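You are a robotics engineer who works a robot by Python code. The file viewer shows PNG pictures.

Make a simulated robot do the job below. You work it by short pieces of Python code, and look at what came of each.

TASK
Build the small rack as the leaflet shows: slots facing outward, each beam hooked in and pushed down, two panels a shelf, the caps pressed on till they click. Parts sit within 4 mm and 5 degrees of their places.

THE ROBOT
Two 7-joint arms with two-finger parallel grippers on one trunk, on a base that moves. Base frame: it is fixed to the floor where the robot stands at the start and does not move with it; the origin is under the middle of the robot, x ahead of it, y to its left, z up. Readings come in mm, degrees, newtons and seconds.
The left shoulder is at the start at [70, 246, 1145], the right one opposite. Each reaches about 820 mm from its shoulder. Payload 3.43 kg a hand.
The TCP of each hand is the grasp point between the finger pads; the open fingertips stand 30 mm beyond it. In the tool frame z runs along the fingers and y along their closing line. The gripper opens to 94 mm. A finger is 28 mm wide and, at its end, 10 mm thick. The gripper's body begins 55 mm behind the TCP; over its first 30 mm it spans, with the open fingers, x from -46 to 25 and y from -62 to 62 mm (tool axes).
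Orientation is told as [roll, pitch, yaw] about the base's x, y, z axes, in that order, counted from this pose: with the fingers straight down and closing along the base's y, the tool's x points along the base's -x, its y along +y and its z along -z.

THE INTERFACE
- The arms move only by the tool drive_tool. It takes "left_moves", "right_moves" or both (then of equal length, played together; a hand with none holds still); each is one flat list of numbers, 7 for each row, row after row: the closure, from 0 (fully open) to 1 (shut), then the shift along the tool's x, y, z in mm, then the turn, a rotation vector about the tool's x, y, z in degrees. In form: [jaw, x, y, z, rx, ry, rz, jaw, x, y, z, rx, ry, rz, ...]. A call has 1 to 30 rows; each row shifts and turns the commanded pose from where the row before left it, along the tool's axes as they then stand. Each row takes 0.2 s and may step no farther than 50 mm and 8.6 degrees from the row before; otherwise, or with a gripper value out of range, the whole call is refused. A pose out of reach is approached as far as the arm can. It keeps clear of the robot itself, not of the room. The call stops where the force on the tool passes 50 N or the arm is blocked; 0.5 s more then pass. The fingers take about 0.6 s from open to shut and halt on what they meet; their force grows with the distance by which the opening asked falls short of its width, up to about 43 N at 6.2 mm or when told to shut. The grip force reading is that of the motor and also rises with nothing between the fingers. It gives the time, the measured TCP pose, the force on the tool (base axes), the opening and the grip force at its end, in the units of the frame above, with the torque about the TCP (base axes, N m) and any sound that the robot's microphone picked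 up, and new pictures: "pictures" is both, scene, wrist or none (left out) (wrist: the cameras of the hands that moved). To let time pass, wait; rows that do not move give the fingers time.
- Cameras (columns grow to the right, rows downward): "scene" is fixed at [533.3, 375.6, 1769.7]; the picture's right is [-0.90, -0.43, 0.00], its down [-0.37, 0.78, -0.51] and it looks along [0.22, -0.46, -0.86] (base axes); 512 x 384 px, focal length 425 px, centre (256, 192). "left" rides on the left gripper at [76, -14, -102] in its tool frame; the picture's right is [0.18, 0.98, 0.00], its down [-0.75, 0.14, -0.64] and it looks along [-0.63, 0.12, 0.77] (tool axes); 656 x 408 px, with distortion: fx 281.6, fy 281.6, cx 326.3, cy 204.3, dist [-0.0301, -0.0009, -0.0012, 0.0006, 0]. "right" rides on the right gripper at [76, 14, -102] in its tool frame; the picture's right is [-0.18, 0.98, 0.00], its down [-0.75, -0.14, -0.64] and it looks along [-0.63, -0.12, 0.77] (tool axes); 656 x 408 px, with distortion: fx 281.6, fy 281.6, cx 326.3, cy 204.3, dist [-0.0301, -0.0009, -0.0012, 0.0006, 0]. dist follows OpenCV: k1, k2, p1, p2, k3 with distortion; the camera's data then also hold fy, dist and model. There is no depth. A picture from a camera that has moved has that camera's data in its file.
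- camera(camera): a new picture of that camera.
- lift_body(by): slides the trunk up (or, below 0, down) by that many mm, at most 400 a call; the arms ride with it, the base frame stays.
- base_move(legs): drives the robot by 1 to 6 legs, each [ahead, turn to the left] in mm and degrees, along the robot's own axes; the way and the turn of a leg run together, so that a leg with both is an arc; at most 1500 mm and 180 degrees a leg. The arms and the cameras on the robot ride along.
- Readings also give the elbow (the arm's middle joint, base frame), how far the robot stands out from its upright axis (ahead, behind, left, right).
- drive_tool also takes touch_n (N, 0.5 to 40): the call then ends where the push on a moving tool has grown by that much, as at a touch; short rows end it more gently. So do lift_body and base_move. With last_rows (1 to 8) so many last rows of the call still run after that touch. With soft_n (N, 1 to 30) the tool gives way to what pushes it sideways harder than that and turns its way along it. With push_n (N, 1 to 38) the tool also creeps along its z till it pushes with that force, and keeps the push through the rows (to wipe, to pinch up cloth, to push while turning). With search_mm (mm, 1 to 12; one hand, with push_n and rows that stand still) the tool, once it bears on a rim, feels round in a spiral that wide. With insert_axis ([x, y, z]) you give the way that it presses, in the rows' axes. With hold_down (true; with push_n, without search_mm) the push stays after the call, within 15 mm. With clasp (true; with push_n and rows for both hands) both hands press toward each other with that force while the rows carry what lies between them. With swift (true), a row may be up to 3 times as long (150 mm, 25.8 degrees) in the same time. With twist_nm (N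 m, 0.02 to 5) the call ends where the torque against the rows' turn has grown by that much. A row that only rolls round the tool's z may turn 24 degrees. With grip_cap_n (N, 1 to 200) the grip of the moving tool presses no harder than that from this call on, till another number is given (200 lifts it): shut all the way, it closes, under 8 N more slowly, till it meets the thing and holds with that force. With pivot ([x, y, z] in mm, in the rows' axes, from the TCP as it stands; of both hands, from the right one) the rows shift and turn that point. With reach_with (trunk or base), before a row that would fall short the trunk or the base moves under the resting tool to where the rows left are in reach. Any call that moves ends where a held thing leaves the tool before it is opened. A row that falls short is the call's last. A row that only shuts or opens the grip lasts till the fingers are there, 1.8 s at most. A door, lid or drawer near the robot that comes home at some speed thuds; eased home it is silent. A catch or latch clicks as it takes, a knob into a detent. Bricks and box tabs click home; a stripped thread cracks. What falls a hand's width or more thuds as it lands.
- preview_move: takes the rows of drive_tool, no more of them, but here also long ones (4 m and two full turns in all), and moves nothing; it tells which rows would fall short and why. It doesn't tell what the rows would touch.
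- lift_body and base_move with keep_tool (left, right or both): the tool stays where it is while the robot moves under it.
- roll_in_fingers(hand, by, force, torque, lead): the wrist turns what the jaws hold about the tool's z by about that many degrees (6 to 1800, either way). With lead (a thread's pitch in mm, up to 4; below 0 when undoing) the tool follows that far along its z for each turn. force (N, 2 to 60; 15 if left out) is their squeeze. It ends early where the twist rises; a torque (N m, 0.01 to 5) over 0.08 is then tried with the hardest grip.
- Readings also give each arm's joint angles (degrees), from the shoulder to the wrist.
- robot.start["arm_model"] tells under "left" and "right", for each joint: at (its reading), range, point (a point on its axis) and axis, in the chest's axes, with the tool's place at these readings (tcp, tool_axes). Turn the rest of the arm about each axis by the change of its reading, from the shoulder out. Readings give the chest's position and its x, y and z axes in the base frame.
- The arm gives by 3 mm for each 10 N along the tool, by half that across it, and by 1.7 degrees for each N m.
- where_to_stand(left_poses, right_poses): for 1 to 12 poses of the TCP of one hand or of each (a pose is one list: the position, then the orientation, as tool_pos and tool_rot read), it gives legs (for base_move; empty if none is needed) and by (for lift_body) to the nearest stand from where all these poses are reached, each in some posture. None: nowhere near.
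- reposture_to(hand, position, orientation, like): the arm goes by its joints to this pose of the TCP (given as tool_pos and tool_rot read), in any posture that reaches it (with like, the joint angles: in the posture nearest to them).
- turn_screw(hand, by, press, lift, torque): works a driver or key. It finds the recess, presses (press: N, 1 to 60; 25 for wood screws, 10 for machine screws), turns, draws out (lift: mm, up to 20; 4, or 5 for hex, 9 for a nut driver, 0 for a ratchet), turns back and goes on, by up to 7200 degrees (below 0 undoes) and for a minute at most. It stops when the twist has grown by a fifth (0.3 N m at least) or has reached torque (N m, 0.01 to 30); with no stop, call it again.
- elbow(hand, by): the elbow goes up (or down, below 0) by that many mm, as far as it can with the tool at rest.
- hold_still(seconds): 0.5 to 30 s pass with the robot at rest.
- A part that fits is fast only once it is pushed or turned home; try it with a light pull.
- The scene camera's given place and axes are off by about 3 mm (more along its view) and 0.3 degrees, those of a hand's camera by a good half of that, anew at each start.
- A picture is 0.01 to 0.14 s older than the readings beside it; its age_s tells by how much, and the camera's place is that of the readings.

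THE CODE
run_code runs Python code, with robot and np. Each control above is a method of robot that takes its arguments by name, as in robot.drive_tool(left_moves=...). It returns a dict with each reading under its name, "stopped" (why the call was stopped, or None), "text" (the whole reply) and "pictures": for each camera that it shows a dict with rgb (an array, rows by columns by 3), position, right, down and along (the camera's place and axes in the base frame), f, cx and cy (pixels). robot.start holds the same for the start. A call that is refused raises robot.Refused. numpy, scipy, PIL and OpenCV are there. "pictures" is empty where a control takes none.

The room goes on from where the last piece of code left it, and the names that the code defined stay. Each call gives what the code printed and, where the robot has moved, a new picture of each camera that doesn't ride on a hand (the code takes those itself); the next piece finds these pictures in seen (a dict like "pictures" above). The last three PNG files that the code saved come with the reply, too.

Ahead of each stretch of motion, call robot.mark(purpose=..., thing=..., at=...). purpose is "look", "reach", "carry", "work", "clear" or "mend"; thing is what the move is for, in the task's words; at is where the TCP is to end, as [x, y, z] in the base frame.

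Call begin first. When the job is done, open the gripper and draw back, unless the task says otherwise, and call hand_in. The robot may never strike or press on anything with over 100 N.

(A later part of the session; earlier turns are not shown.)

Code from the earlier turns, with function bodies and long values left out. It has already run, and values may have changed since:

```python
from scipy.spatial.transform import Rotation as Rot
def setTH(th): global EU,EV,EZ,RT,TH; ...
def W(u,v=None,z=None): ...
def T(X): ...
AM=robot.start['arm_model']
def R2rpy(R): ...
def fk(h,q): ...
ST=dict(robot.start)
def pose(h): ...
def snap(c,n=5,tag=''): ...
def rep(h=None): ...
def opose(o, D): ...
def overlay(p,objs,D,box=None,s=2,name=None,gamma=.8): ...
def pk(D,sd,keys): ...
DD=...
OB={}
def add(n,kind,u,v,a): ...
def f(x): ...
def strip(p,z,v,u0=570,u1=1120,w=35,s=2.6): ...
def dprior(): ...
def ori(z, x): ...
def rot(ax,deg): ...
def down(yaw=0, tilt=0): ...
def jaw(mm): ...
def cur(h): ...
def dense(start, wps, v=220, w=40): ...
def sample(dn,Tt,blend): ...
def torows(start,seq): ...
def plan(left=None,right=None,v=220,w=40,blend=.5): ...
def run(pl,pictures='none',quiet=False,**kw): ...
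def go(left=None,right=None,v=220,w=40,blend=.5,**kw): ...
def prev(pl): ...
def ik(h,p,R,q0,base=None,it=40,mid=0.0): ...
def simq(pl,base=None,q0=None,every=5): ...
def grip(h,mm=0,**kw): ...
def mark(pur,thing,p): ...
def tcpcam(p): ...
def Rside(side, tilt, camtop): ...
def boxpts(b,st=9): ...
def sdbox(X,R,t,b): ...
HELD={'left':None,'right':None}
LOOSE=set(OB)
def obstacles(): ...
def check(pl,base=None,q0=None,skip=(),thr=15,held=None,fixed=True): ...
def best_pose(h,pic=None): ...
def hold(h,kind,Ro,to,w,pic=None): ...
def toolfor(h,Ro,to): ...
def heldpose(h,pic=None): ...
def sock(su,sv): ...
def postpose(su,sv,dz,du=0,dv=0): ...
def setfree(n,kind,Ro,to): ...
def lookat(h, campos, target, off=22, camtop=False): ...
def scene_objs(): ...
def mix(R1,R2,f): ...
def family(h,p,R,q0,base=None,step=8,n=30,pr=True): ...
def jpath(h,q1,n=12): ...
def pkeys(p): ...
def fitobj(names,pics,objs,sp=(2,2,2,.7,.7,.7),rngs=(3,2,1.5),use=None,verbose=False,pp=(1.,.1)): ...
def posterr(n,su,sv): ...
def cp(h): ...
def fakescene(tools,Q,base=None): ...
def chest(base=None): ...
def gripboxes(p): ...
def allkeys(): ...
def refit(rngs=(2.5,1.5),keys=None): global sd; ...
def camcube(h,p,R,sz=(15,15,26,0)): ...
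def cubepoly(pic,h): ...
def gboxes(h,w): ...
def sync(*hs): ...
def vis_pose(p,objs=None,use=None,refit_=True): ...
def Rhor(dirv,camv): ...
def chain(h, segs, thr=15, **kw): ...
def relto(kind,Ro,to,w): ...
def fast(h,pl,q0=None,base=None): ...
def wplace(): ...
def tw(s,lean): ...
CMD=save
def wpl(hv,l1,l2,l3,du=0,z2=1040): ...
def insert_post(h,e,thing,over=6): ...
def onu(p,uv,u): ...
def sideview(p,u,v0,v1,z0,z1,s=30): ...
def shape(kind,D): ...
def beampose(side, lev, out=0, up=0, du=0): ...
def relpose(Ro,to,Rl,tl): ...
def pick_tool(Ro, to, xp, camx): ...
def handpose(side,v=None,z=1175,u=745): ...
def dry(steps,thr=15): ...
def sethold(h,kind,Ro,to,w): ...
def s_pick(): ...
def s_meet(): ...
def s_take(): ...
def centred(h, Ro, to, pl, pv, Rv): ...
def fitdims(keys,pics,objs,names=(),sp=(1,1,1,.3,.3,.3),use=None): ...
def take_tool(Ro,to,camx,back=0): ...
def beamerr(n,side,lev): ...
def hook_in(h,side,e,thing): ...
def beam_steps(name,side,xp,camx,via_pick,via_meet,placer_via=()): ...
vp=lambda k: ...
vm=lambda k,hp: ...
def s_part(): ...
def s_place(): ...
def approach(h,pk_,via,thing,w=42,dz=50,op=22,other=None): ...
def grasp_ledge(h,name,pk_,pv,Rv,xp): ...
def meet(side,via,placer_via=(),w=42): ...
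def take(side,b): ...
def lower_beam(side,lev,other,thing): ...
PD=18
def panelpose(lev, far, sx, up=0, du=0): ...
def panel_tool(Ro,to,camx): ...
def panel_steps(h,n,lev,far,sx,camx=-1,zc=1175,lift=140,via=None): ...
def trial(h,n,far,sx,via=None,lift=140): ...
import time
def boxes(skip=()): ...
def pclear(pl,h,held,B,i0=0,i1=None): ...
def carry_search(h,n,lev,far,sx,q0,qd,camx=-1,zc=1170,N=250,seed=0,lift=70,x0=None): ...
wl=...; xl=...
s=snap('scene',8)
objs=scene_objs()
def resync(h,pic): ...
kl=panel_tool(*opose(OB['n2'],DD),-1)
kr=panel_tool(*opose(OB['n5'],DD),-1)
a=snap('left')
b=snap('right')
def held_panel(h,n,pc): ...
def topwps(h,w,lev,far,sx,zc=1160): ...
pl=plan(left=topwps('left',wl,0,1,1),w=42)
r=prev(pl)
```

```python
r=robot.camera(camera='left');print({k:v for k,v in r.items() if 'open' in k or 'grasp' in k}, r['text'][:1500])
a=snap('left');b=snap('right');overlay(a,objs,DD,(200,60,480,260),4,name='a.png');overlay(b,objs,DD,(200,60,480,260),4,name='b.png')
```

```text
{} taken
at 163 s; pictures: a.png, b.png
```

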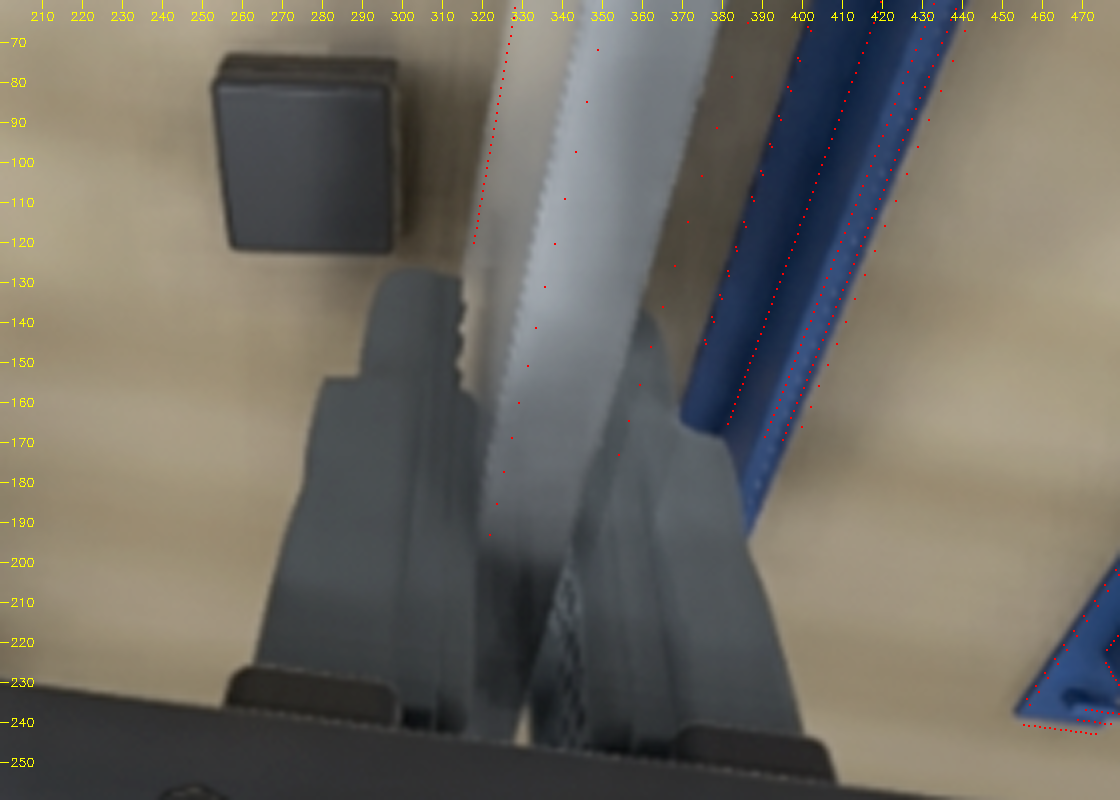

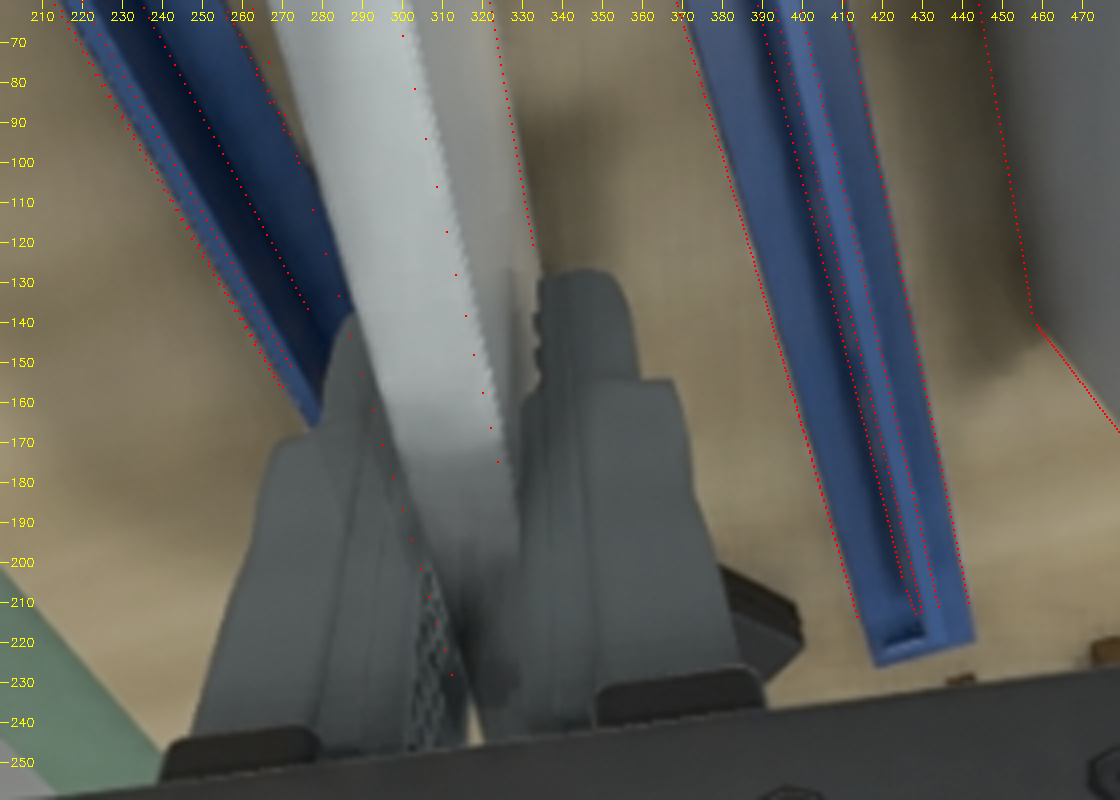

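```python
def tclear(pl,h,B,i0=0):
    sy=-14 if h=='left' else 14
    L=np.array([[0,0,-80],[0,0,-115],[0,0,-150],[0,0,-190],[0,0,-220],[83,sy,-102],[0,0,0],[0,0,-40]],float);rr=np.array([55,48,46,54,54,30,22,30]);m=1e9
    for p,R,j in pl[h][i0:]:
        P=p+L@R.T;P=np.stack([P@EU,P@EV,P[:,2]],1)+(T(p)-np.array([p@EU,p@EV,p[2]]))
        for c,s in B: m=min(m,(np.linalg.norm(np.maximum(np.abs(P-c)-s,0),axis=1)-rr).min())
    return m
def carry_search(h,lev,far,sx,qd,q0=None,k=None,hd=None,skip=(),zc=1175,N=250,seed=0,lift=70,x0=None,base=None):
    rng=np.random.default_rng(seed);save=(dict(CMD),dict(HELD))
    if k is not None: CMD[h]=(W(*k['p']),k['R']);HELD[h]=hd
    k=dict(p=cp(h),R=cur(h)[1]);hd=HELD[h];B=boxes(skip)
    du=-14 if far else 14;a=toolfor(h,*panelpose(lev,far,sx,up=zc-(909.8+90*lev),du=du));b=toolfor(h,*panelpose(lev,far,sx,up=22,du=du))
    def wps(x):
        p1=k['p']+[0,0,lift]
        v1=dict(p=p1*.8+a['p']*.2+[0,0,90]+x[0:3]*40,R=Rot.from_rotvec(np.radians(x[3:6]*15)).as_matrix()@mix(k['R'],a['R'],.35))
        v2=dict(p=p1*.35+a['p']*.65+[0,0,90]+x[6:9]*40,R=Rot.from_rotvec(np.radians(x[9:12]*15)).as_matrix()@mix(k['R'],a['R'],.75))
        return [dict(p=p1),v1,v2,dict(a,p=a['p']+[0,0,28]),dict(a,p=a['p']-[0,0,15])]
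    def cost(x,pr=False):
        pl=plan(**{h:wps(x)},w=42);q,mm,me,m6,dq,nr=fast(h,pl,q0,base);c=pclear(pl,h,hd,B,2);c2=tclear(pl,h,B[:4],2)
        q2=ik(h,W(*b['p']),b['R'],q,base,it=60)[0];L=sum(np.linalg.norm(pl[h][i+1][0]-pl[h][i][0]) for i in range(nr-1))
        J=np.linalg.norm(q2-qd)*.5+max(0,25-c)*4+max(0,22-c2)*4+max(0,dq-14)*2+max(0,10-mm)*3+me*5+nr*1.5+L*.05+.3*x@x
        if pr: print(h,'top q',np.round(q).astype(int),'end q',np.round(q2).astype(int),'clear',round(c),round(c2),'dq',dq,'rows',nr,'L',round(L),'J',round(J,1))
        return J
    try:
        m=np.zeros(12) if x0 is None else x0.copy();sg=np.ones(12)*(1. if x0 is None else .6);best=(cost(m),m);t0=time.time()
        for it in range(N//25):
            X=m+sg*rng.standard_normal((25,12));C=np.array([cost(x) for x in X]);o=np.argsort(C)[:6]
            if C[o[0]]<best[0]: best=(C[o[0]],X[o[0]])
            sg=.7*sg+.3*np.sqrt(((X[o]-m)**2).mean(0));m=X[o].mean(0)
        cost(best[1],True);w=wps(best[1]);print('time',round(time.time()-t0),[np.round(x['p']).tolist() for x in w])
    finally:
        CMD.update(save[0]);HELD.update(save[1])
    return w,best[1]
QL=np.array([48,18,85,78,-71,86,-1.]);QR=np.array([48,20,72,97,-83,114,-15.])
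wl,xl=carry_search('left',0,1,1,QL,N=350,x0=xl)
pl=plan(left=wl,w=42);check(pl,thr=30);r=prev(pl)
```

```text
left top q [ 60  27 103 113 -53  97 -39] end q [ 45  21  90  86 -73  87  -7] clear 33 25 dq 14 rows 25 L 498 J 74.3
time 22 [[779.0, 295.0, 986.0], [768.0, 268.0, 1138.0], [789.0, 199.0, 1250.0], [758.0, 81.0, 1203.0], [758.0, 81.0, 1160.0]]
rows 25 ik err 0.0 joint margin {'left': [22, 4, 17]} end q {'left': [60, 27, 103, 113, -53, 97, -39]}
  near: left fore-PNL 5.5@24; left held-c2 8.1@0; left held-table 9.2@0; left wrist-PNL 25.6@24
25 rows: every row is in reach
at 163 s; pictures: scene
```

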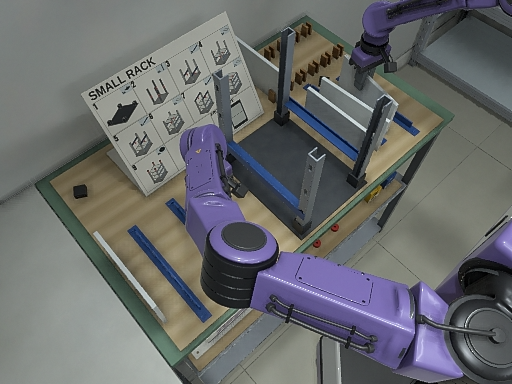

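```python
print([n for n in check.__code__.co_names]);
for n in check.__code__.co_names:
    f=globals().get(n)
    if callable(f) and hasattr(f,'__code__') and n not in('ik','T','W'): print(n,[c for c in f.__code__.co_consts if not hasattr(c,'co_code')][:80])
s=snap('scene',8)
t_,Q_,P_,ax_=fk('left',np.array(ST['left_joint angles']));print(np.round(P_),t_)
q,e_,pts=ik('left',*pose('left'),np.array(ST['left_joint angles']));print(np.round(pts))
from PIL import Image,ImageDraw
def projs(p,P):
    d=P-np.array(p['position']);return np.array([p['cx']+p['f']*(d@p['right'])/(d@p['along']),p['cy']+p['f']*(d@p['down'])/(d@p['along'])]),d@p['along']
im=Image.fromarray(np.clip(s['rgb'],0,255).astype(np.uint8)).crop((130,80,330,340)).resize((1000,1300),Image.BICUBIC);dr=ImageDraw.Draw(im)
for f in(0,.25,.5,.75,1):
    P=W(*(pts[5]*(1-f)+pts[3]*f));uv,d=projs(s,P);c=(uv+.5-[130,80])*5
    for rr,col in((30,'yellow'),(40,'red'),(50,'cyan')):
        R_=rr*425/d*5;dr.ellipse([c[0]-R_,c[1]-R_,c[0]+R_,c[1]+R_],outline=col)
im.save('a.png')
```

```text
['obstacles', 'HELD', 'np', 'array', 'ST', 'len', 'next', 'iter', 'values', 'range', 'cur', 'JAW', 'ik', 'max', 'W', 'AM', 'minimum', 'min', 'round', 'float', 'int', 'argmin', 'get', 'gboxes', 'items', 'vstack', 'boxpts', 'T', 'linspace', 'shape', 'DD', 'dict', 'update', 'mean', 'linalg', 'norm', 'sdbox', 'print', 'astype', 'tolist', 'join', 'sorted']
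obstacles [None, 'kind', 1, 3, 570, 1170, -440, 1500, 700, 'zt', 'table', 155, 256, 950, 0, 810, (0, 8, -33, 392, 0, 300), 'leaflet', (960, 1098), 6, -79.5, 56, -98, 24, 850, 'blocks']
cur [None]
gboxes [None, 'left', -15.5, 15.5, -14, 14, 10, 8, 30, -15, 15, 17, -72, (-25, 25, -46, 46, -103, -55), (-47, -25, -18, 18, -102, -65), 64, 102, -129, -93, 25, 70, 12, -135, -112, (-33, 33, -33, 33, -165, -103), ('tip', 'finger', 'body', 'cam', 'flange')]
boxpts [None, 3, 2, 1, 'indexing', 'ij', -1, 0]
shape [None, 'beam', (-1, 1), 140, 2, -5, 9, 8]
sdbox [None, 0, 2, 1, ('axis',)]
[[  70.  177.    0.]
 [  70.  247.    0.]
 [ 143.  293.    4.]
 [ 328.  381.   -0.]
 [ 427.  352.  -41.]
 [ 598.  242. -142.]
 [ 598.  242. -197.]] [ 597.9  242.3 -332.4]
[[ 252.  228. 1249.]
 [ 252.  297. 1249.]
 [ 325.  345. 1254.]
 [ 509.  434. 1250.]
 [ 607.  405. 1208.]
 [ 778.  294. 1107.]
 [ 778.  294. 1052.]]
at 163 s; pictures: a.png
```

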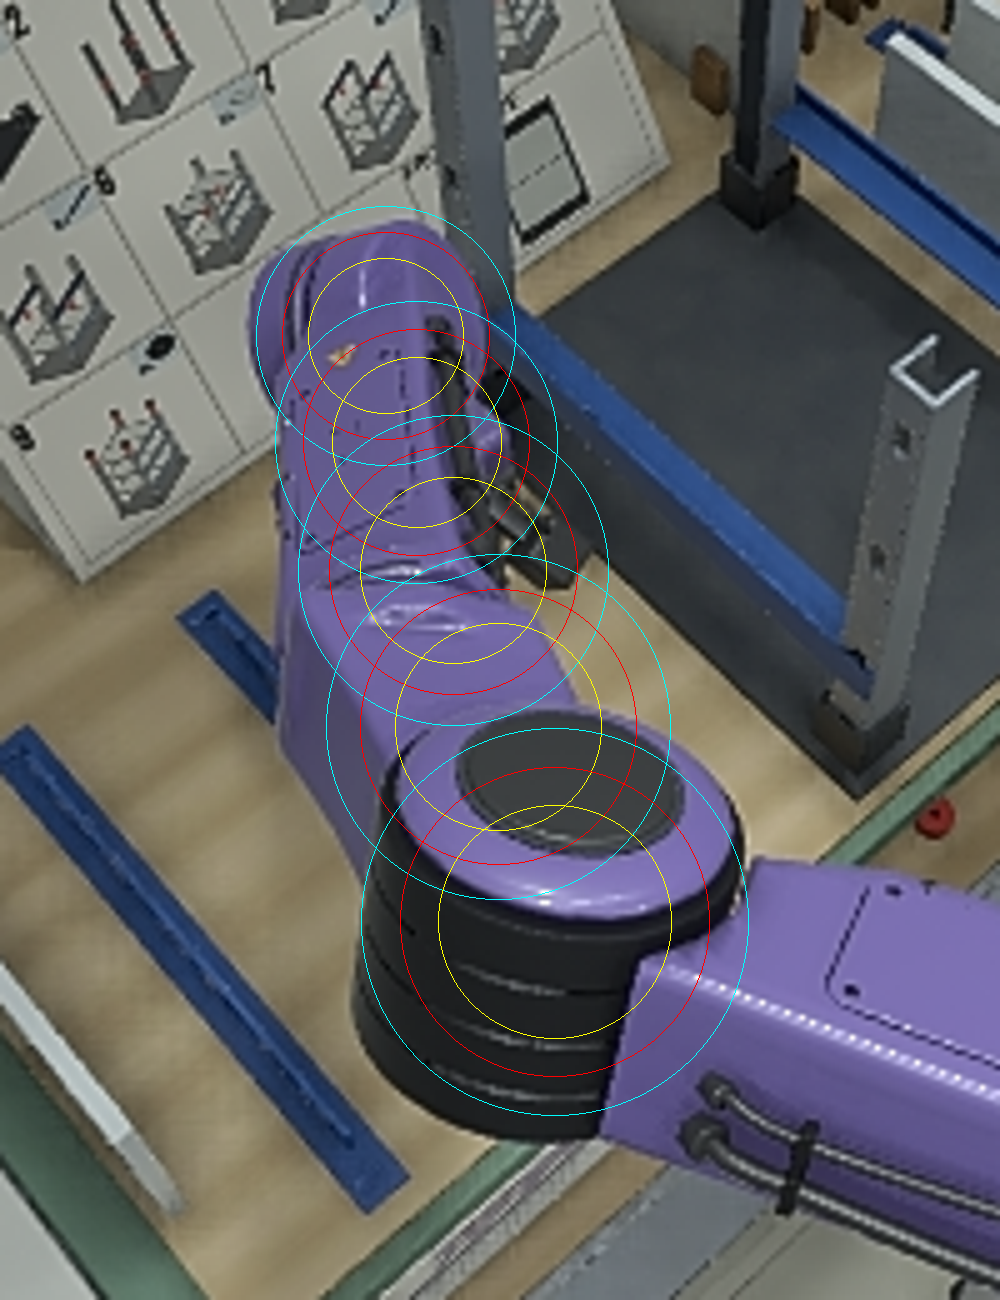

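```python
def foredist(pts,B=None):
    B=B or boxes()[:4];d=pts[5]-pts[4];P=pts[5]-np.linspace(0,1.4,29)[:,None]*d
    return min(np.linalg.norm(np.maximum(np.abs(P-c)-s_,0),axis=1).min() for c,s_ in B)
for up,du in((250,-14),(120,-14),(0,0)):
    k=toolfor('left',*panelpose(0,1,1,up=up,du=du));print('up',up,k['p'])
    for q,e_,pts in family('left',W(*k['p']),k['R'],QL,step=12,pr=False)[::2]: print('  ',np.round(q).astype(int),'elbow',pts[3].round(),'axis to post',round(foredist(pts)))
```

```text
up 250 [ 758.3   80.7 1159.8]
   [ 12  -8 146 113 -63  58 -70] elbow [336. 240. 977.] axis to post 74
   [ 23   5 138 113 -63  71 -61] elbow [384. 304. 990.] axis to post 66
   [ 35  16 127 113 -60  82 -53] elbow [ 429.  355. 1025.] axis to post 56
   [ 49  24 114 113 -57  92 -45] elbow [ 466.  390. 1076.] axis to post 50
   [ 63  28 100 113 -52  99 -37] elbow [ 495.  407. 1133.] axis to post 50
   [ 78  29  86 113 -46 103 -28] elbow [ 514.  411. 1193.] axis to post 54
   [ 93  26  72 113 -38 106 -17] elbow [ 524.  400. 1254.] axis to post 61
   [106  21  60 113 -30 106  -6] elbow [ 525.  376. 1313.] axis to post 69
   [118  13  50 113 -20 104   7] elbow [ 515.  341. 1366.] axis to post 75
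   [127   3  41 113  -9  99  21] elbow [ 496.  296. 1407.] axis to post 79
   [136  -7  34 113   1  92  34] elbow [ 469.  245. 1436.] axis to post 79
   [143 -19  29 113  11  84  48] elbow [ 436.  191. 1448.] axis to post 79
up 120 [ 758.3   80.7 1029.8]
   [  5  -2 145 102 -79  45 -39] elbow [300. 271. 963.] axis to post 71
   [ 15  10 133 102 -76  59 -34] elbow [345. 325. 975.] axis to post 67
   [ 27  18 120 102 -73  72 -30] elbow [ 391.  365. 1003.] axis to post 60
   [ 40  24 106 102 -69  83 -25] elbow [ 435.  389. 1042.] axis to post 53
   [ 54  26  91 102 -64  93 -20] elbow [ 473.  397. 1089.] axis to post 46
   [ 68  24  76 102 -58 101 -14] elbow [ 505.  391. 1141.] axis to post 41
   [ 82  20  62 102 -50 107  -6] elbow [ 528.  371. 1195.] axis to post 36
   [ 93  12  49 102 -41 110   5] elbow [ 540.  335. 1247.] axis to post 33
   [103   2  39 102 -29 110  16] elbow [ 540.  290. 1291.] axis to post 33
   [110  -9  30 102 -17 106  29] elbow [ 528.  240. 1323.] axis to post 40
   [116 -20  23 102  -4 101  42] elbow [ 506.  188. 1342.] axis to post 56
up 0 [772.3  80.7 909.8]
   [ 90 -19  16  79 -13 102  40] elbow [ 523.  195. 1220.] axis to post 36
   [ 86  -9  27  79 -27 105  29] elbow [ 533.  240. 1201.] axis to post 27
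   [ 79   1  39  79 -41 105  19] elbow [ 532.  284. 1172.] axis to post 25
   [ 70   9  53  79 -53 101  10] elbow [ 519.  321. 1136.] axis to post 28
   [ 60  15  69  79 -63  94   4] elbow [ 494.  346. 1095.] axis to post 33
   [ 48  18  85  79 -71  86  -1] elbow [ 461.  358. 1057.] axis to post 39
   [ 36  17 101  79 -79  76  -4] elbow [ 424.  355. 1022.] axis to post 46
   [ 25  13 117  79 -86  65  -6] elbow [384. 338. 993.] axis to post 52
   [ 15   7 132  79 -95  53  -5] elbow [344. 309. 974.] axis to post 58
   [   7   -2  145   79 -105   41   -3] elbow [309. 268. 966.] axis to post 63
at 163 s; pictures: none, as the robot has not moved
```

```python
def fast2(h,rows,q0=None,base=None,B=None):
    q=np.array(ST[h+'_joint angles'] if q0 is None else q0,float);rg=np.array(AM[h]['range']);mm=99;me=0;dq=0;fd=999
    for p,R,j in rows:
        q1,e,pts=ik(h,p,R,q,base,it=12);dq=max(dq,np.abs(q1-q).max());q=q1;mm=min(mm,np.minimum(q-rg[:,0],rg[:,1]-q).min());me=max(me,e);fd=min(fd,foredist(pts,B))
    return q,mm,me,dq,fd,pts
def carry_search(h,lev,far,sx,q0=None,k=None,hd=None,skip=(),zc=1175,N=250,seed=0,lift=70,x0=None,base=None,s0=1.,qd=None,FD=58):
    rng=np.random.default_rng(seed);save=(dict(CMD),dict(HELD))
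    if k is not None: CMD[h]=(W(*k['p']),k['R']);HELD[h]=hd
    k=dict(p=cp(h),R=cur(h)[1]);hd=HELD[h];B=boxes(skip)
    du=-14 if far else 14;top=zc-(909.8+90*lev);a=toolfor(h,*panelpose(lev,far,sx,up=top,du=du));c_=toolfor(h,*panelpose(lev,far,sx))
    low=[(W(*(a['p']-[0,0,d])),a['R'],1) for d in np.linspace(15,top-20,5)[1:]]+[(W(*c_['p']),c_['R'],1)]
    def wps(x):
        p1=k['p']+[0,0,lift]
        v1=dict(p=p1*.8+a['p']*.2+[0,0,90]+x[0:3]*40,R=Rot.from_rotvec(np.radians(x[3:6]*15)).as_matrix()@mix(k['R'],a['R'],.35))
        v2=dict(p=p1*.35+a['p']*.65+[0,0,90]+x[6:9]*40,R=Rot.from_rotvec(np.radians(x[9:12]*15)).as_matrix()@mix(k['R'],a['R'],.75))
        return [dict(p=p1),v1,v2,dict(a,p=a['p']+[0,0,28]),dict(a,p=a['p']-[0,0,15])]
    def cost(x,pr=False):
        pl=plan(**{h:wps(x)},w=42);nr=len(pl[h]);q,mm,me,dq,fd,_=fast2(h,pl[h],q0,base,B[:4]);c=pclear(pl,h,hd,B,2);c2=tclear(pl,h,B[:4],2)
        q2,mm2,me2,_,fd2,pts=fast2(h,low,q,base,B[:4]);L=sum(np.linalg.norm(pl[h][i+1][0]-pl[h][i][0]) for i in range(nr-1));fd=min(fd,fd2);mm=min(mm,mm2)
        J=max(0,FD-fd)*3+max(0,25-c)*4+max(0,22-c2)*4+max(0,dq-14)*2+max(0,12-mm)*3+(me+me2)*5+nr*1.5+L*.05+.2*x@x+(0 if qd is None else .15*np.linalg.norm(q2-qd))
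        if pr: print(h,'top q',np.round(q).astype(int),'end q',np.round(q2).astype(int),'elbow',pts[3].round(),'clear',round(c),round(c2),'fore',round(fd),'margin',round(mm),'dq',round(dq),'rows',nr,'L',round(L),'J',round(J,1))
        return J
    try:
        m=np.zeros(12) if x0 is None else x0.copy();sg=np.ones(12)*s0;best=(cost(m),m);t0=time.time()
        for it in range(N//25):
            X=m+sg*rng.standard_normal((25,12));C=np.array([cost(x) for x in X]);o=np.argsort(C)[:6]
            if C[o[0]]<best[0]: best=(C[o[0]],X[o[0]])
            sg=.7*sg+.3*np.sqrt(((X[o]-m)**2).mean(0));m=X[o].mean(0)
        cost(best[1],True);w=wps(best[1]);print('time',round(time.time()-t0),[np.round(x['p']).tolist() for x in w])
    finally:
        CMD.update(save[0]);HELD.update(save[1])
    return w,best[1]
wA,xA=carry_search('left',0,1,1,N=300,x0=xl,qd=np.array([20,10,125,78,-90,59,-6.]))
```

```text
left top q [ 26   9 135 113 -62  74 -59] end q [ 18   9 127  79 -92  57  -6] elbow [357. 320. 979.] clear 33 25 fore 56 margin 3 dq 19 rows 26 L 536 J 114.8
time 27 [[779.0, 295.0, 986.0], [760.0, 346.0, 1086.0], [807.0, 194.0, 1240.0], [758.0, 81.0, 1203.0], [758.0, 81.0, 1160.0]]
at 163 s; pictures: none, as the robot has not moved
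```

```python
k=toolfor('left',*panelpose(0,1,-1));print(k['p'])
for q0 in ([48,18,85,78,109,-86,-1],[83,-15,28,71,-139,-102,90],[79,1,39,79,-41,105,-161]):
  for q,e_,pts in family('left',W(*k['p']),k['R'],np.array(q0,float),step=12,pr=False)[::2]: print('  ',np.round(q).astype(int),'elbow',pts[3].round(),'axis to post',round(foredist(pts)))
  print()
wB,xB=carry_search('left',0,1,-1,N=300,s0=1.5)
```

```text
[772.3  31.9 909.8]
   [  9 -10 144  71  92 -44  21] elbow [321. 232. 974.] axis to post 66
   [ 16  -3 132  71 108 -54  23] elbow [349. 263. 977.] axis to post 66
   [ 23   3 120  71 123 -64  28] elbow [380. 288. 988.] axis to post 66
   [ 32   7 107  71 137 -73  35] elbow [ 413.  304. 1007.] axis to post 66
   [ 41   9  94  71 150 -82  42] elbow [ 444.  312. 1031.] axis to post 61
   [ 50   8  81  71 164 -89  51] elbow [ 473.  311. 1060.] axis to post 51

   [  85  -20   22   71 -132 -101   94] elbow [ 517.  188. 1200.] axis to post 46
   [  80  -10   35   71 -145 -103   86] elbow [ 525.  230. 1175.] axis to post 35
   [  73   -2   48   71 -160 -102   76] elbow [ 521.  264. 1144.] axis to post 34

   [  85  -19   23   71  -16  101 -149] elbow [ 518.  191. 1198.] axis to post 44
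   [  80  -10   35   71  -30  103 -159] elbow [ 525.  230. 1174.] axis to post 35
   [  72   -2   49   71  -44  102 -168] elbow [ 521.  266. 1142.] axis to post 34

left top q [ 126   -5   44  106 -122  -99   80] end q [  84  -17   26   71 -136 -102   92] elbow [ 521.  201. 1193.] clear 33 17 fore 41 margin 6 dq 10 rows 21 L 526 J 149.6
time 19 [[779.0, 295.0, 986.0], [763.0, 229.0, 1143.0], [745.0, 177.0, 1250.0], [758.0, 32.0, 1203.0], [758.0, 32.0, 1160.0]]
at 163 s; pictures: none, as the robot has not moved
```

```python
def trace(h,rows,q0=None,base=None):
    q=np.array(ST[h+'_joint angles'] if q0 is None else q0,float)
    for i,(p,R,j) in enumerate(rows):
        q,e_,pts=ik(h,p,R,q,base,it=15)
        if i%2==0 or i==len(rows)-1: print(i,T(p).round(),np.round(q).astype(int),pts[3].round(),round(foredist(pts)))
xm=.8*xA+.2*xl
wA2,xA2=carry_search('left',0,1,1,N=200,x0=xm,s0=.4,qd=np.array([22,11,122,78,-89,61,-6.]),FD=54)
pl=plan(left=wA2,w=42);trace('left',pl['left']);check(pl,thr=30);r=prev(pl)
```

```text
left top q [ 36  17 126 113 -60  83 -53] end q [ 26  14 114  79 -85  67  -5] elbow [390. 342. 997.] clear 27 25 fore 51 margin 9 dq 18 rows 26 L 508 J 99.6
time 17 [[779.0, 295.0, 986.0], [761.0, 330.0, 1054.0], [811.0, 204.0, 1229.0], [758.0, 81.0, 1203.0], [758.0, 81.0, 1160.0]]
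0 [779. 295. 926.] [ 95  33  58  71 -54 -76  54] [ 508.  436. 1254.] 162
2 [778. 296. 978.] [100  38  60  76 -51 -80  54] [ 495.  455. 1278.] 178
4 [ 775.  303. 1003.] [ 99  48  66  81 -48 -74  41] [ 466.  494. 1271.] 231
6 [ 771.  311. 1018.] [ 93  56  74  82 -38 -69  23] [ 438.  522. 1251.] 275
8 [ 767.  319. 1034.] [ 85  60  82  79 -22 -70   5] [ 419.  535. 1232.] 313
10 [ 763.  326. 1050.] [ 78  61  89  74  -4 -75 -10] [ 411.  538. 1213.] 342
12 [ 770.  309. 1082.] [ 74  64  93  80   3 -66 -13] [ 398.  546. 1209.] 331
14 [ 781.  280. 1124.] [ 73  68  95  92   6 -44 -16] [ 382.  555. 1211.] 288
16 [ 793.  250. 1165.] [ 69  68 102 103  12 -19 -24] [ 378.  556. 1206.] 236
18 [ 804.  221. 1206.] [ 50  61 127 111  15   8 -39] [ 388.  538. 1159.] 182
20 [ 798.  174. 1222.] [ 41  43 138 118 -11  42 -43] [ 414.  482. 1094.] 114
22 [ 770.  108. 1206.] [ 39  24 132 118 -44  75 -54] [ 441.  394. 1050.] 63
24 [ 758.   81. 1169.] [ 36  16 126 114 -60  84 -54] [ 435.  356. 1031.] 57
25 [ 758.   81. 1160.] [ 36  17 126 113 -60  83 -53] [ 431.  358. 1028.] 56
rows 26 ik err 0.0 joint margin {'left': [9, 3, 20]} end q {'left': [36, 17, 126, 113, -60, 83, -53]}
  near: left held-c2 8.1@0; left held-table 9.2@0; left fore-PNL 10.9@25; left wrist-PNL 25.6@25
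26 rows: every row is in reach
at 163 s; pictures: scene
```

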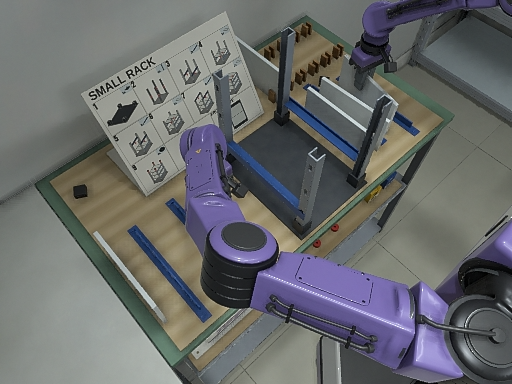

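```python
pl=plan(left=wA2[:-1],w=42);check(pl,thr=30)
mark('carry','far panel of the lowest shelf',toolfor('left',*panelpose(0,1,1))['p']);run(pl);rep();print(T(np.array(ST['left_elbow'])))
a=snap('left');s=snap('scene',8);b=snap('right')
setfree('H','panel',*heldpose('left',a));objs=scene_objs()+[OB['H']]
overlay(a,objs,DD,name='a.png');overlay(s,objs,DD,(150,0,450,260),4,name='b.png')
```

```text
rows 25 ik err 0.0 joint margin {'left': [9, 3, 20]} end q {'left': [40, 15, 128, 115, -57, 88, -59]}
  near: left held-c2 8.1@0; left held-table 9.2@0; left fore-PNL 20.3@22
>> ["left joints allow a turn about the tool's z of: [210.0, -170.0]"]
left err [-1.5  0.1  0.2] [0.2, -0.1, -0.26]
left uvz [ 756.7   80.8 1203.2] z [1.0, -0.005, 0.002] x [-0.005, -1.0, -0.003] F [-0.4 -0.4 -0.6] M [0.07, 0.08, 0.02] open 14.1 41.5 q [53.1, 23.0, 116.4, 115.5, -52.4, 95.0, -50.9]
t 168.1 base [180.6  49.4] 0.3 chest z 1248.4 stopped None
left uvz [ 756.7   80.8 1203.2] z [1.0, -0.005, 0.002] x [-0.005, -1.0, -0.003] F [-0.4 -0.4 -0.6] M [0.07, 0.08, 0.02] open 14.1 41.5 q [53.1, 23.0, 116.4, 115.5, -52.4, 95.0, -50.9]
right uvz [ 792.9 -255.9  916.4] z [-0.001, 0.004, -1.0] x [-0.983, 0.184, 0.002] F [0.7 0.1 0.7] M [-0.08, -0.27, -0.03] open 13.9 42.0 q [108.8, 16.6, 13.5, 63.7, -9.8, -56.0, 31.4]
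t 168.1 base [180.6  49.4] 0.3 chest z 1248.4 stopped None
[ 479.1  386.  1093.5]
at 168 s; pictures: scene, a.png, b.png
```

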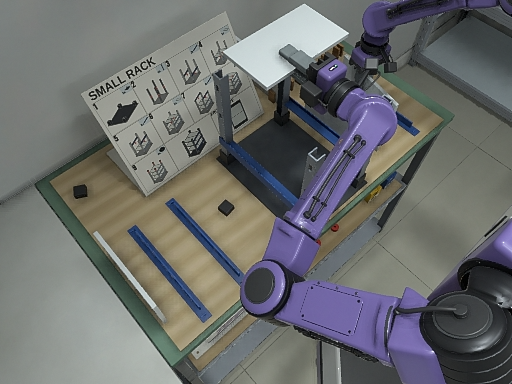

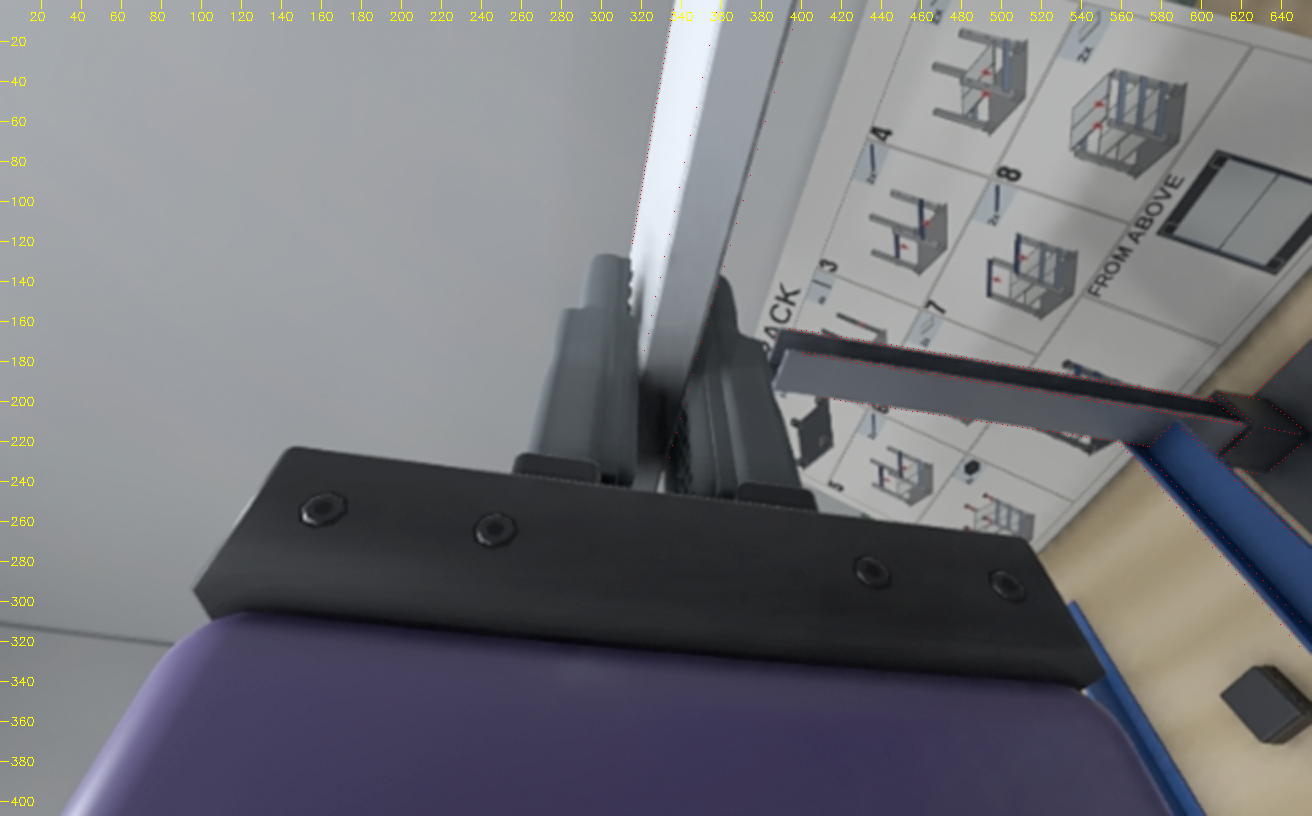

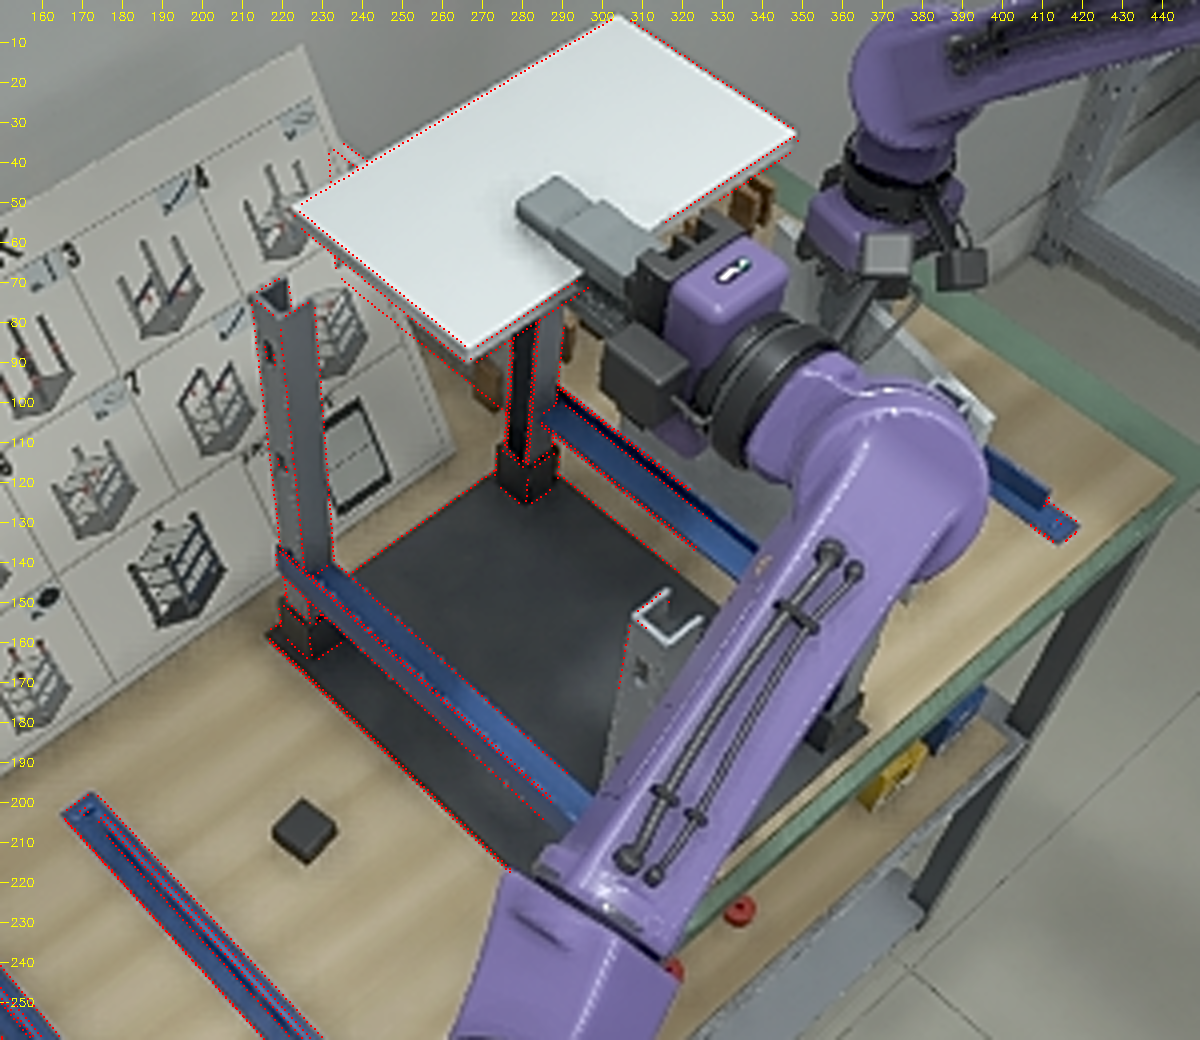

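```python
def panelerr(n,lev,far,sx):
    R,t=opose(OB[n],DD);R1,t1=panelpose(lev,far,sx);k=np.array([0,0,62.]);e=T(t+R@k)-T(t1+R1@k)
    a=T(Rot.from_matrix(R@R1.T).as_rotvec(degrees=True));print(n,'centre',np.round(e,2).tolist(),'rot',np.round(a,2).tolist());return e,a
fitobj([],[a,b],scene_objs(),pp=(.7,.07));pv,Rv=vis_pose(a,refit_=False);print(T(pv))
setfree('H','panel',Rv@HELD['left']['R'],pv+Rv@HELD['left']['t']);objs=scene_objs()+[OB['H']];panelerr('H',0,1,1)
fitobj(['H'],[a,s],objs,sp=(1.5,1.5,1,.5,.5,.5),pp=(.7,.07),rngs=(2,1.5));panelerr('H',0,1,1)
wd=[toolfor('left',*panelpose(0,1,1,up=u_,du=d_)) for u_,d_ in((200,-25),(60,-25),(18,-6),(0,0))]
pl=plan(left=wd);trace('left',pl['left']);check(pl,thr=25)
q,e_,pts=ik('left',*pose('left'),np.array(ST['left_joint angles']))
im=Image.fromarray(np.clip(s['rgb'],0,255).astype(np.uint8)).crop((230,70,430,330)).resize((1000,1300),Image.BICUBIC);dr=ImageDraw.Draw(im)
for f in(0,.25,.5,.75,1):
    P=W(*(pts[5]*(1-f)+pts[4]*f));uv,d=projs(s,P);c=(uv+.5-[230,70])*5
    for rr,col in((20,'white'),(30,'yellow'),(40,'red')):
        R_=rr*425/d*5;dr.ellipse([c[0]-R_,c[1]-R_,c[0]+R_,c[1]+R_],outline=col)
im.save('a.png')
```

```text
81 left [0.2, 0.64, 0.47, 0.07, -0.02, 0.01]
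83 right [0.07, 0.4, 0.37, 0.02, 0.0, 0.03]
[ 757.9   81.1 1204.6]
H centre [-14.5, 0.23, 294.73] rot [0.28, -0.04, -0.22]
H.u 864.27(0.56), H.v 57.13(0.65), H.z 1204.19(0.42), H.ru 0.14(0.18), H.rv -0.05(0.11), H.rz -0.05(0.31)
81 left [0.12, 0.76, 0.43, 0.06, -0.03, 0.01]
H centre [-14.14, 0.97, 294.28] rot [0.41, -0.09, -0.27]
0 [ 757.   81. 1195.] [ 52  23 116 115 -53  95 -50] [ 478.  387. 1089.] 63
2 [ 751.   81. 1134.] [ 47  25 112 113 -60  91 -42] [ 458.  394. 1068.] 55
4 [ 747.   81. 1054.] [ 41  25 106 107 -67  87 -30] [ 438.  395. 1048.] 61
6 [752.  81. 975.] [ 38  23 102  95 -74  82 -17] [ 427.  383. 1033.] 59
8 [769.  81. 918.] [ 38  18  99  81 -77  78  -5] [ 428.  360. 1026.] 47
9 [772.  81. 910.] [ 38  17  99  79 -78  77  -4] [ 429.  356. 1025.] 45
rows 10 ik err 0.0 joint margin {'left': [29, 4, 0]} end q {'left': [38, 17, 99, 79, -78, 77, -4]}
  near: left fore-PNL -0.9@9; left held-R0 0.5@9; left held-L0 0.9@9; left held-PFR 3.3@9; left held-PFL 3.4@9; left cam-PNR 9.1@3; left wrist-PNL 12.2@9; left cam-R0 13.3@9; left fore-L0 13.4@9; left body-L0 18.5@8
at 168 s; pictures: a.png
```

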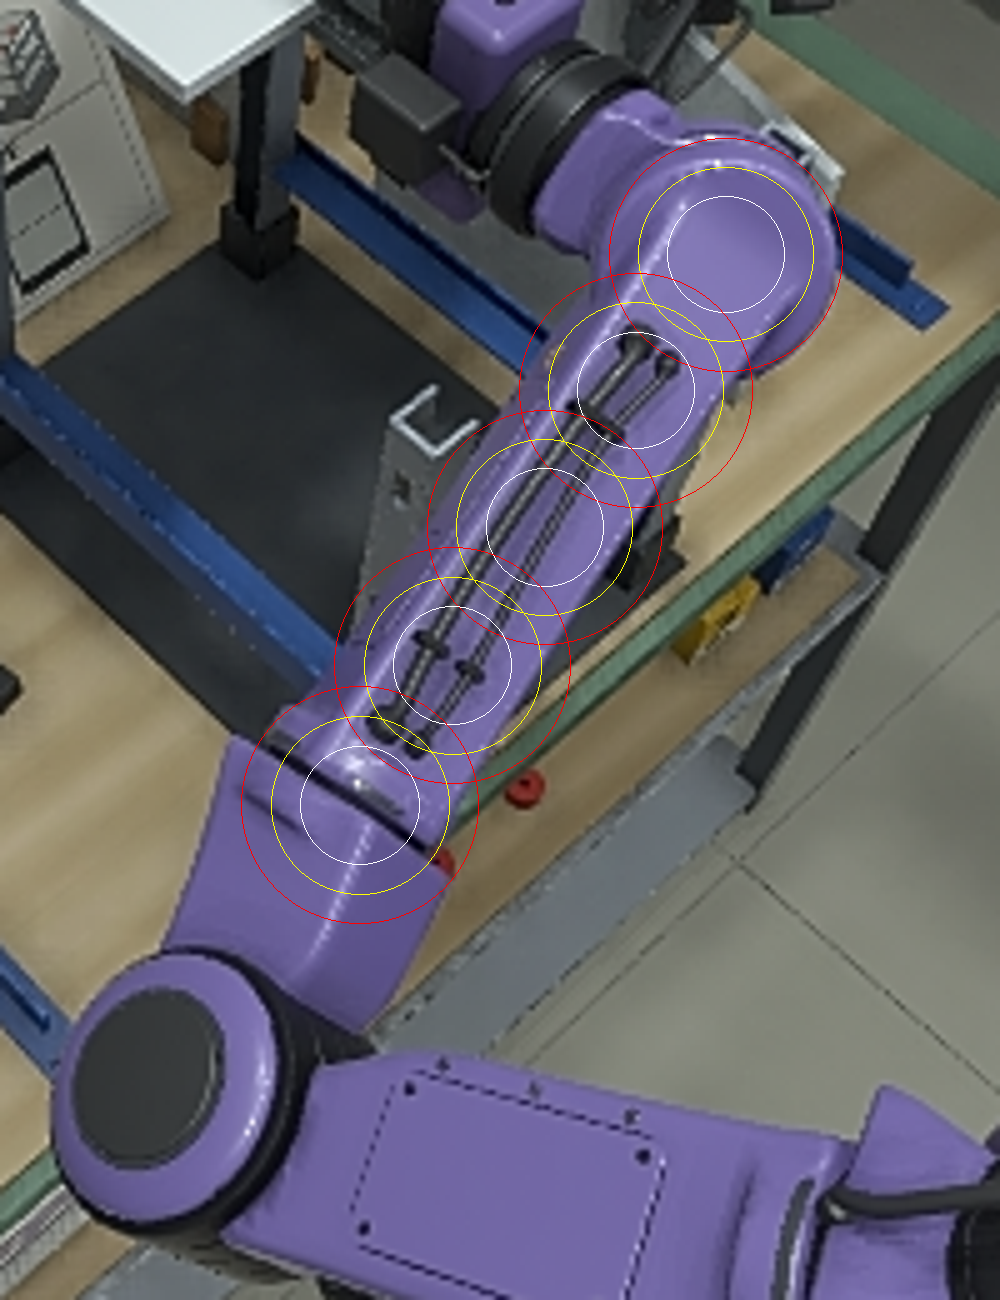

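```python
def rehold(h,pic):
    pv,Rv=vis_pose(pic,refit_=False);CMD[h]=(pv,Rv);sethold(h,'panel',*opose(OB['H'],DD),10);print(h,'held',np.round(HELD[h]['t'],2).tolist())
rehold('left',a)
wd=[toolfor('left',*panelpose(0,1,1,up=u_,du=d_)) for u_,d_ in((230,-14),(70,-16),(17,-6))];wd[0]['p']=wd[0]['p']+[0,4,0];wd[1]['p']=wd[1]['p']+[0,3,0];wd[2]['v']=110
pl=plan(left=wd,v=180);check(pl,thr=20);run(pl);rep('left')
def panel_meas(h,lev,far,sx,box=(190,20,400,250)):
    o='right' if h=='left' else 'left'
    a=snap(h);s=snap('scene',10);b=snap(o);fitobj([],[a,b],scene_objs(),pp=(.7,.07));pv,Rv=vis_pose(a,refit_=False);pv=(2*pv+pose(h)[0])/3
    setfree('H','panel',Rv@HELD[h]['R'],pv+Rv@HELD[h]['t']);objs=scene_objs()+[OB['H']];panelerr('H',lev,far,sx)
    fitobj(['H'],[a,s,b],objs,sp=(1,1,1,.35,.35,.35),pp=(.7,.07),rngs=(2,1.5));e,an=panelerr('H',lev,far,sx)
    overlay(s,objs,DD,box,5,name='a.png',gamma=.7);overlay(a,objs,DD,name='b.png');return e,an,(s,a,b)
e,an,pics=panel_meas('left',0,1,1)
q,e_,pts=ik('left',*pose('left'),np.array(ST['left_joint angles']));print(pts[3].round(),foredist(pts))
```

```text
left held [23.54, 0.41, 106.64]
rows 12 ik err 0.0 joint margin {'left': [29, 4, 0]} end q {'left': [37, 19, 100, 84, -77, 78, -8]}
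  near: left fore-PNL 4.2@2; left held-R0 7.7@11; left held-L0 8.2@11; left held-PFR 9.3@11; left held-PFL 9.4@11; left cam-PNR 11.7@7; left wrist-PNL 15.2@11
>> ["left joints allow a turn about the tool's z of: [170.0, -180.0]"]
left err [-0.6 -2.2 -1.6] [-0.46, -0.23, 0.2]
left uvz [765.1  77.8 925.6] z [1.0, 0.004, 0.003] x [0.003, -1.0, 0.01] F [ 0.  -0.1 -1.3] M [0.01, 0.11, 0.01] open 14.1 41.9 q [37.8, 18.6, 99.3, 83.2, -77.0, 79.6, -7.1]
t 170.8 base [180.6  49.4] 0.3 chest z 1248.3 stopped None
left uvz [765.1  77.8 925.6] z [1.0, 0.004, 0.003] x [0.003, -1.0, 0.01] F [ 0.  -0.1 -1.3] M [0.01, 0.11, 0.01] open 14.1 41.9 q [37.8, 18.6, 99.3, 83.2, -77.0, 79.6, -7.1]
t 170.8 base [180.6  49.4] 0.3 chest z 1248.3 stopped None
84 left [0.48, -0.19, 0.17, -0.02, -0.0, -0.0]
86 right [0.0, 0.56, 0.32, 0.01, 0.03, 0.02]
H centre [-5.89, -1.93, 16.45] rot [-0.38, -0.15, 0.28]
H.u 872.68(0.59), H.v 54.22(0.68), H.z 926.82(0.27), H.ru -0.05(0.19), H.rv -0.32(0.11), H.rz 0.08(0.29)
84 left [0.48, -0.18, 0.24, -0.02, 0.01, -0.0]
86 right [0.02, 0.56, 0.32, 0.01, 0.03, 0.02]
H centre [-5.72, -2.63, 16.5] rot [-0.43, -0.47, 0.35]
[ 429.  361. 1027.] 51.259296008897536
at 171 s; pictures: scene, a.png, b.png
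```

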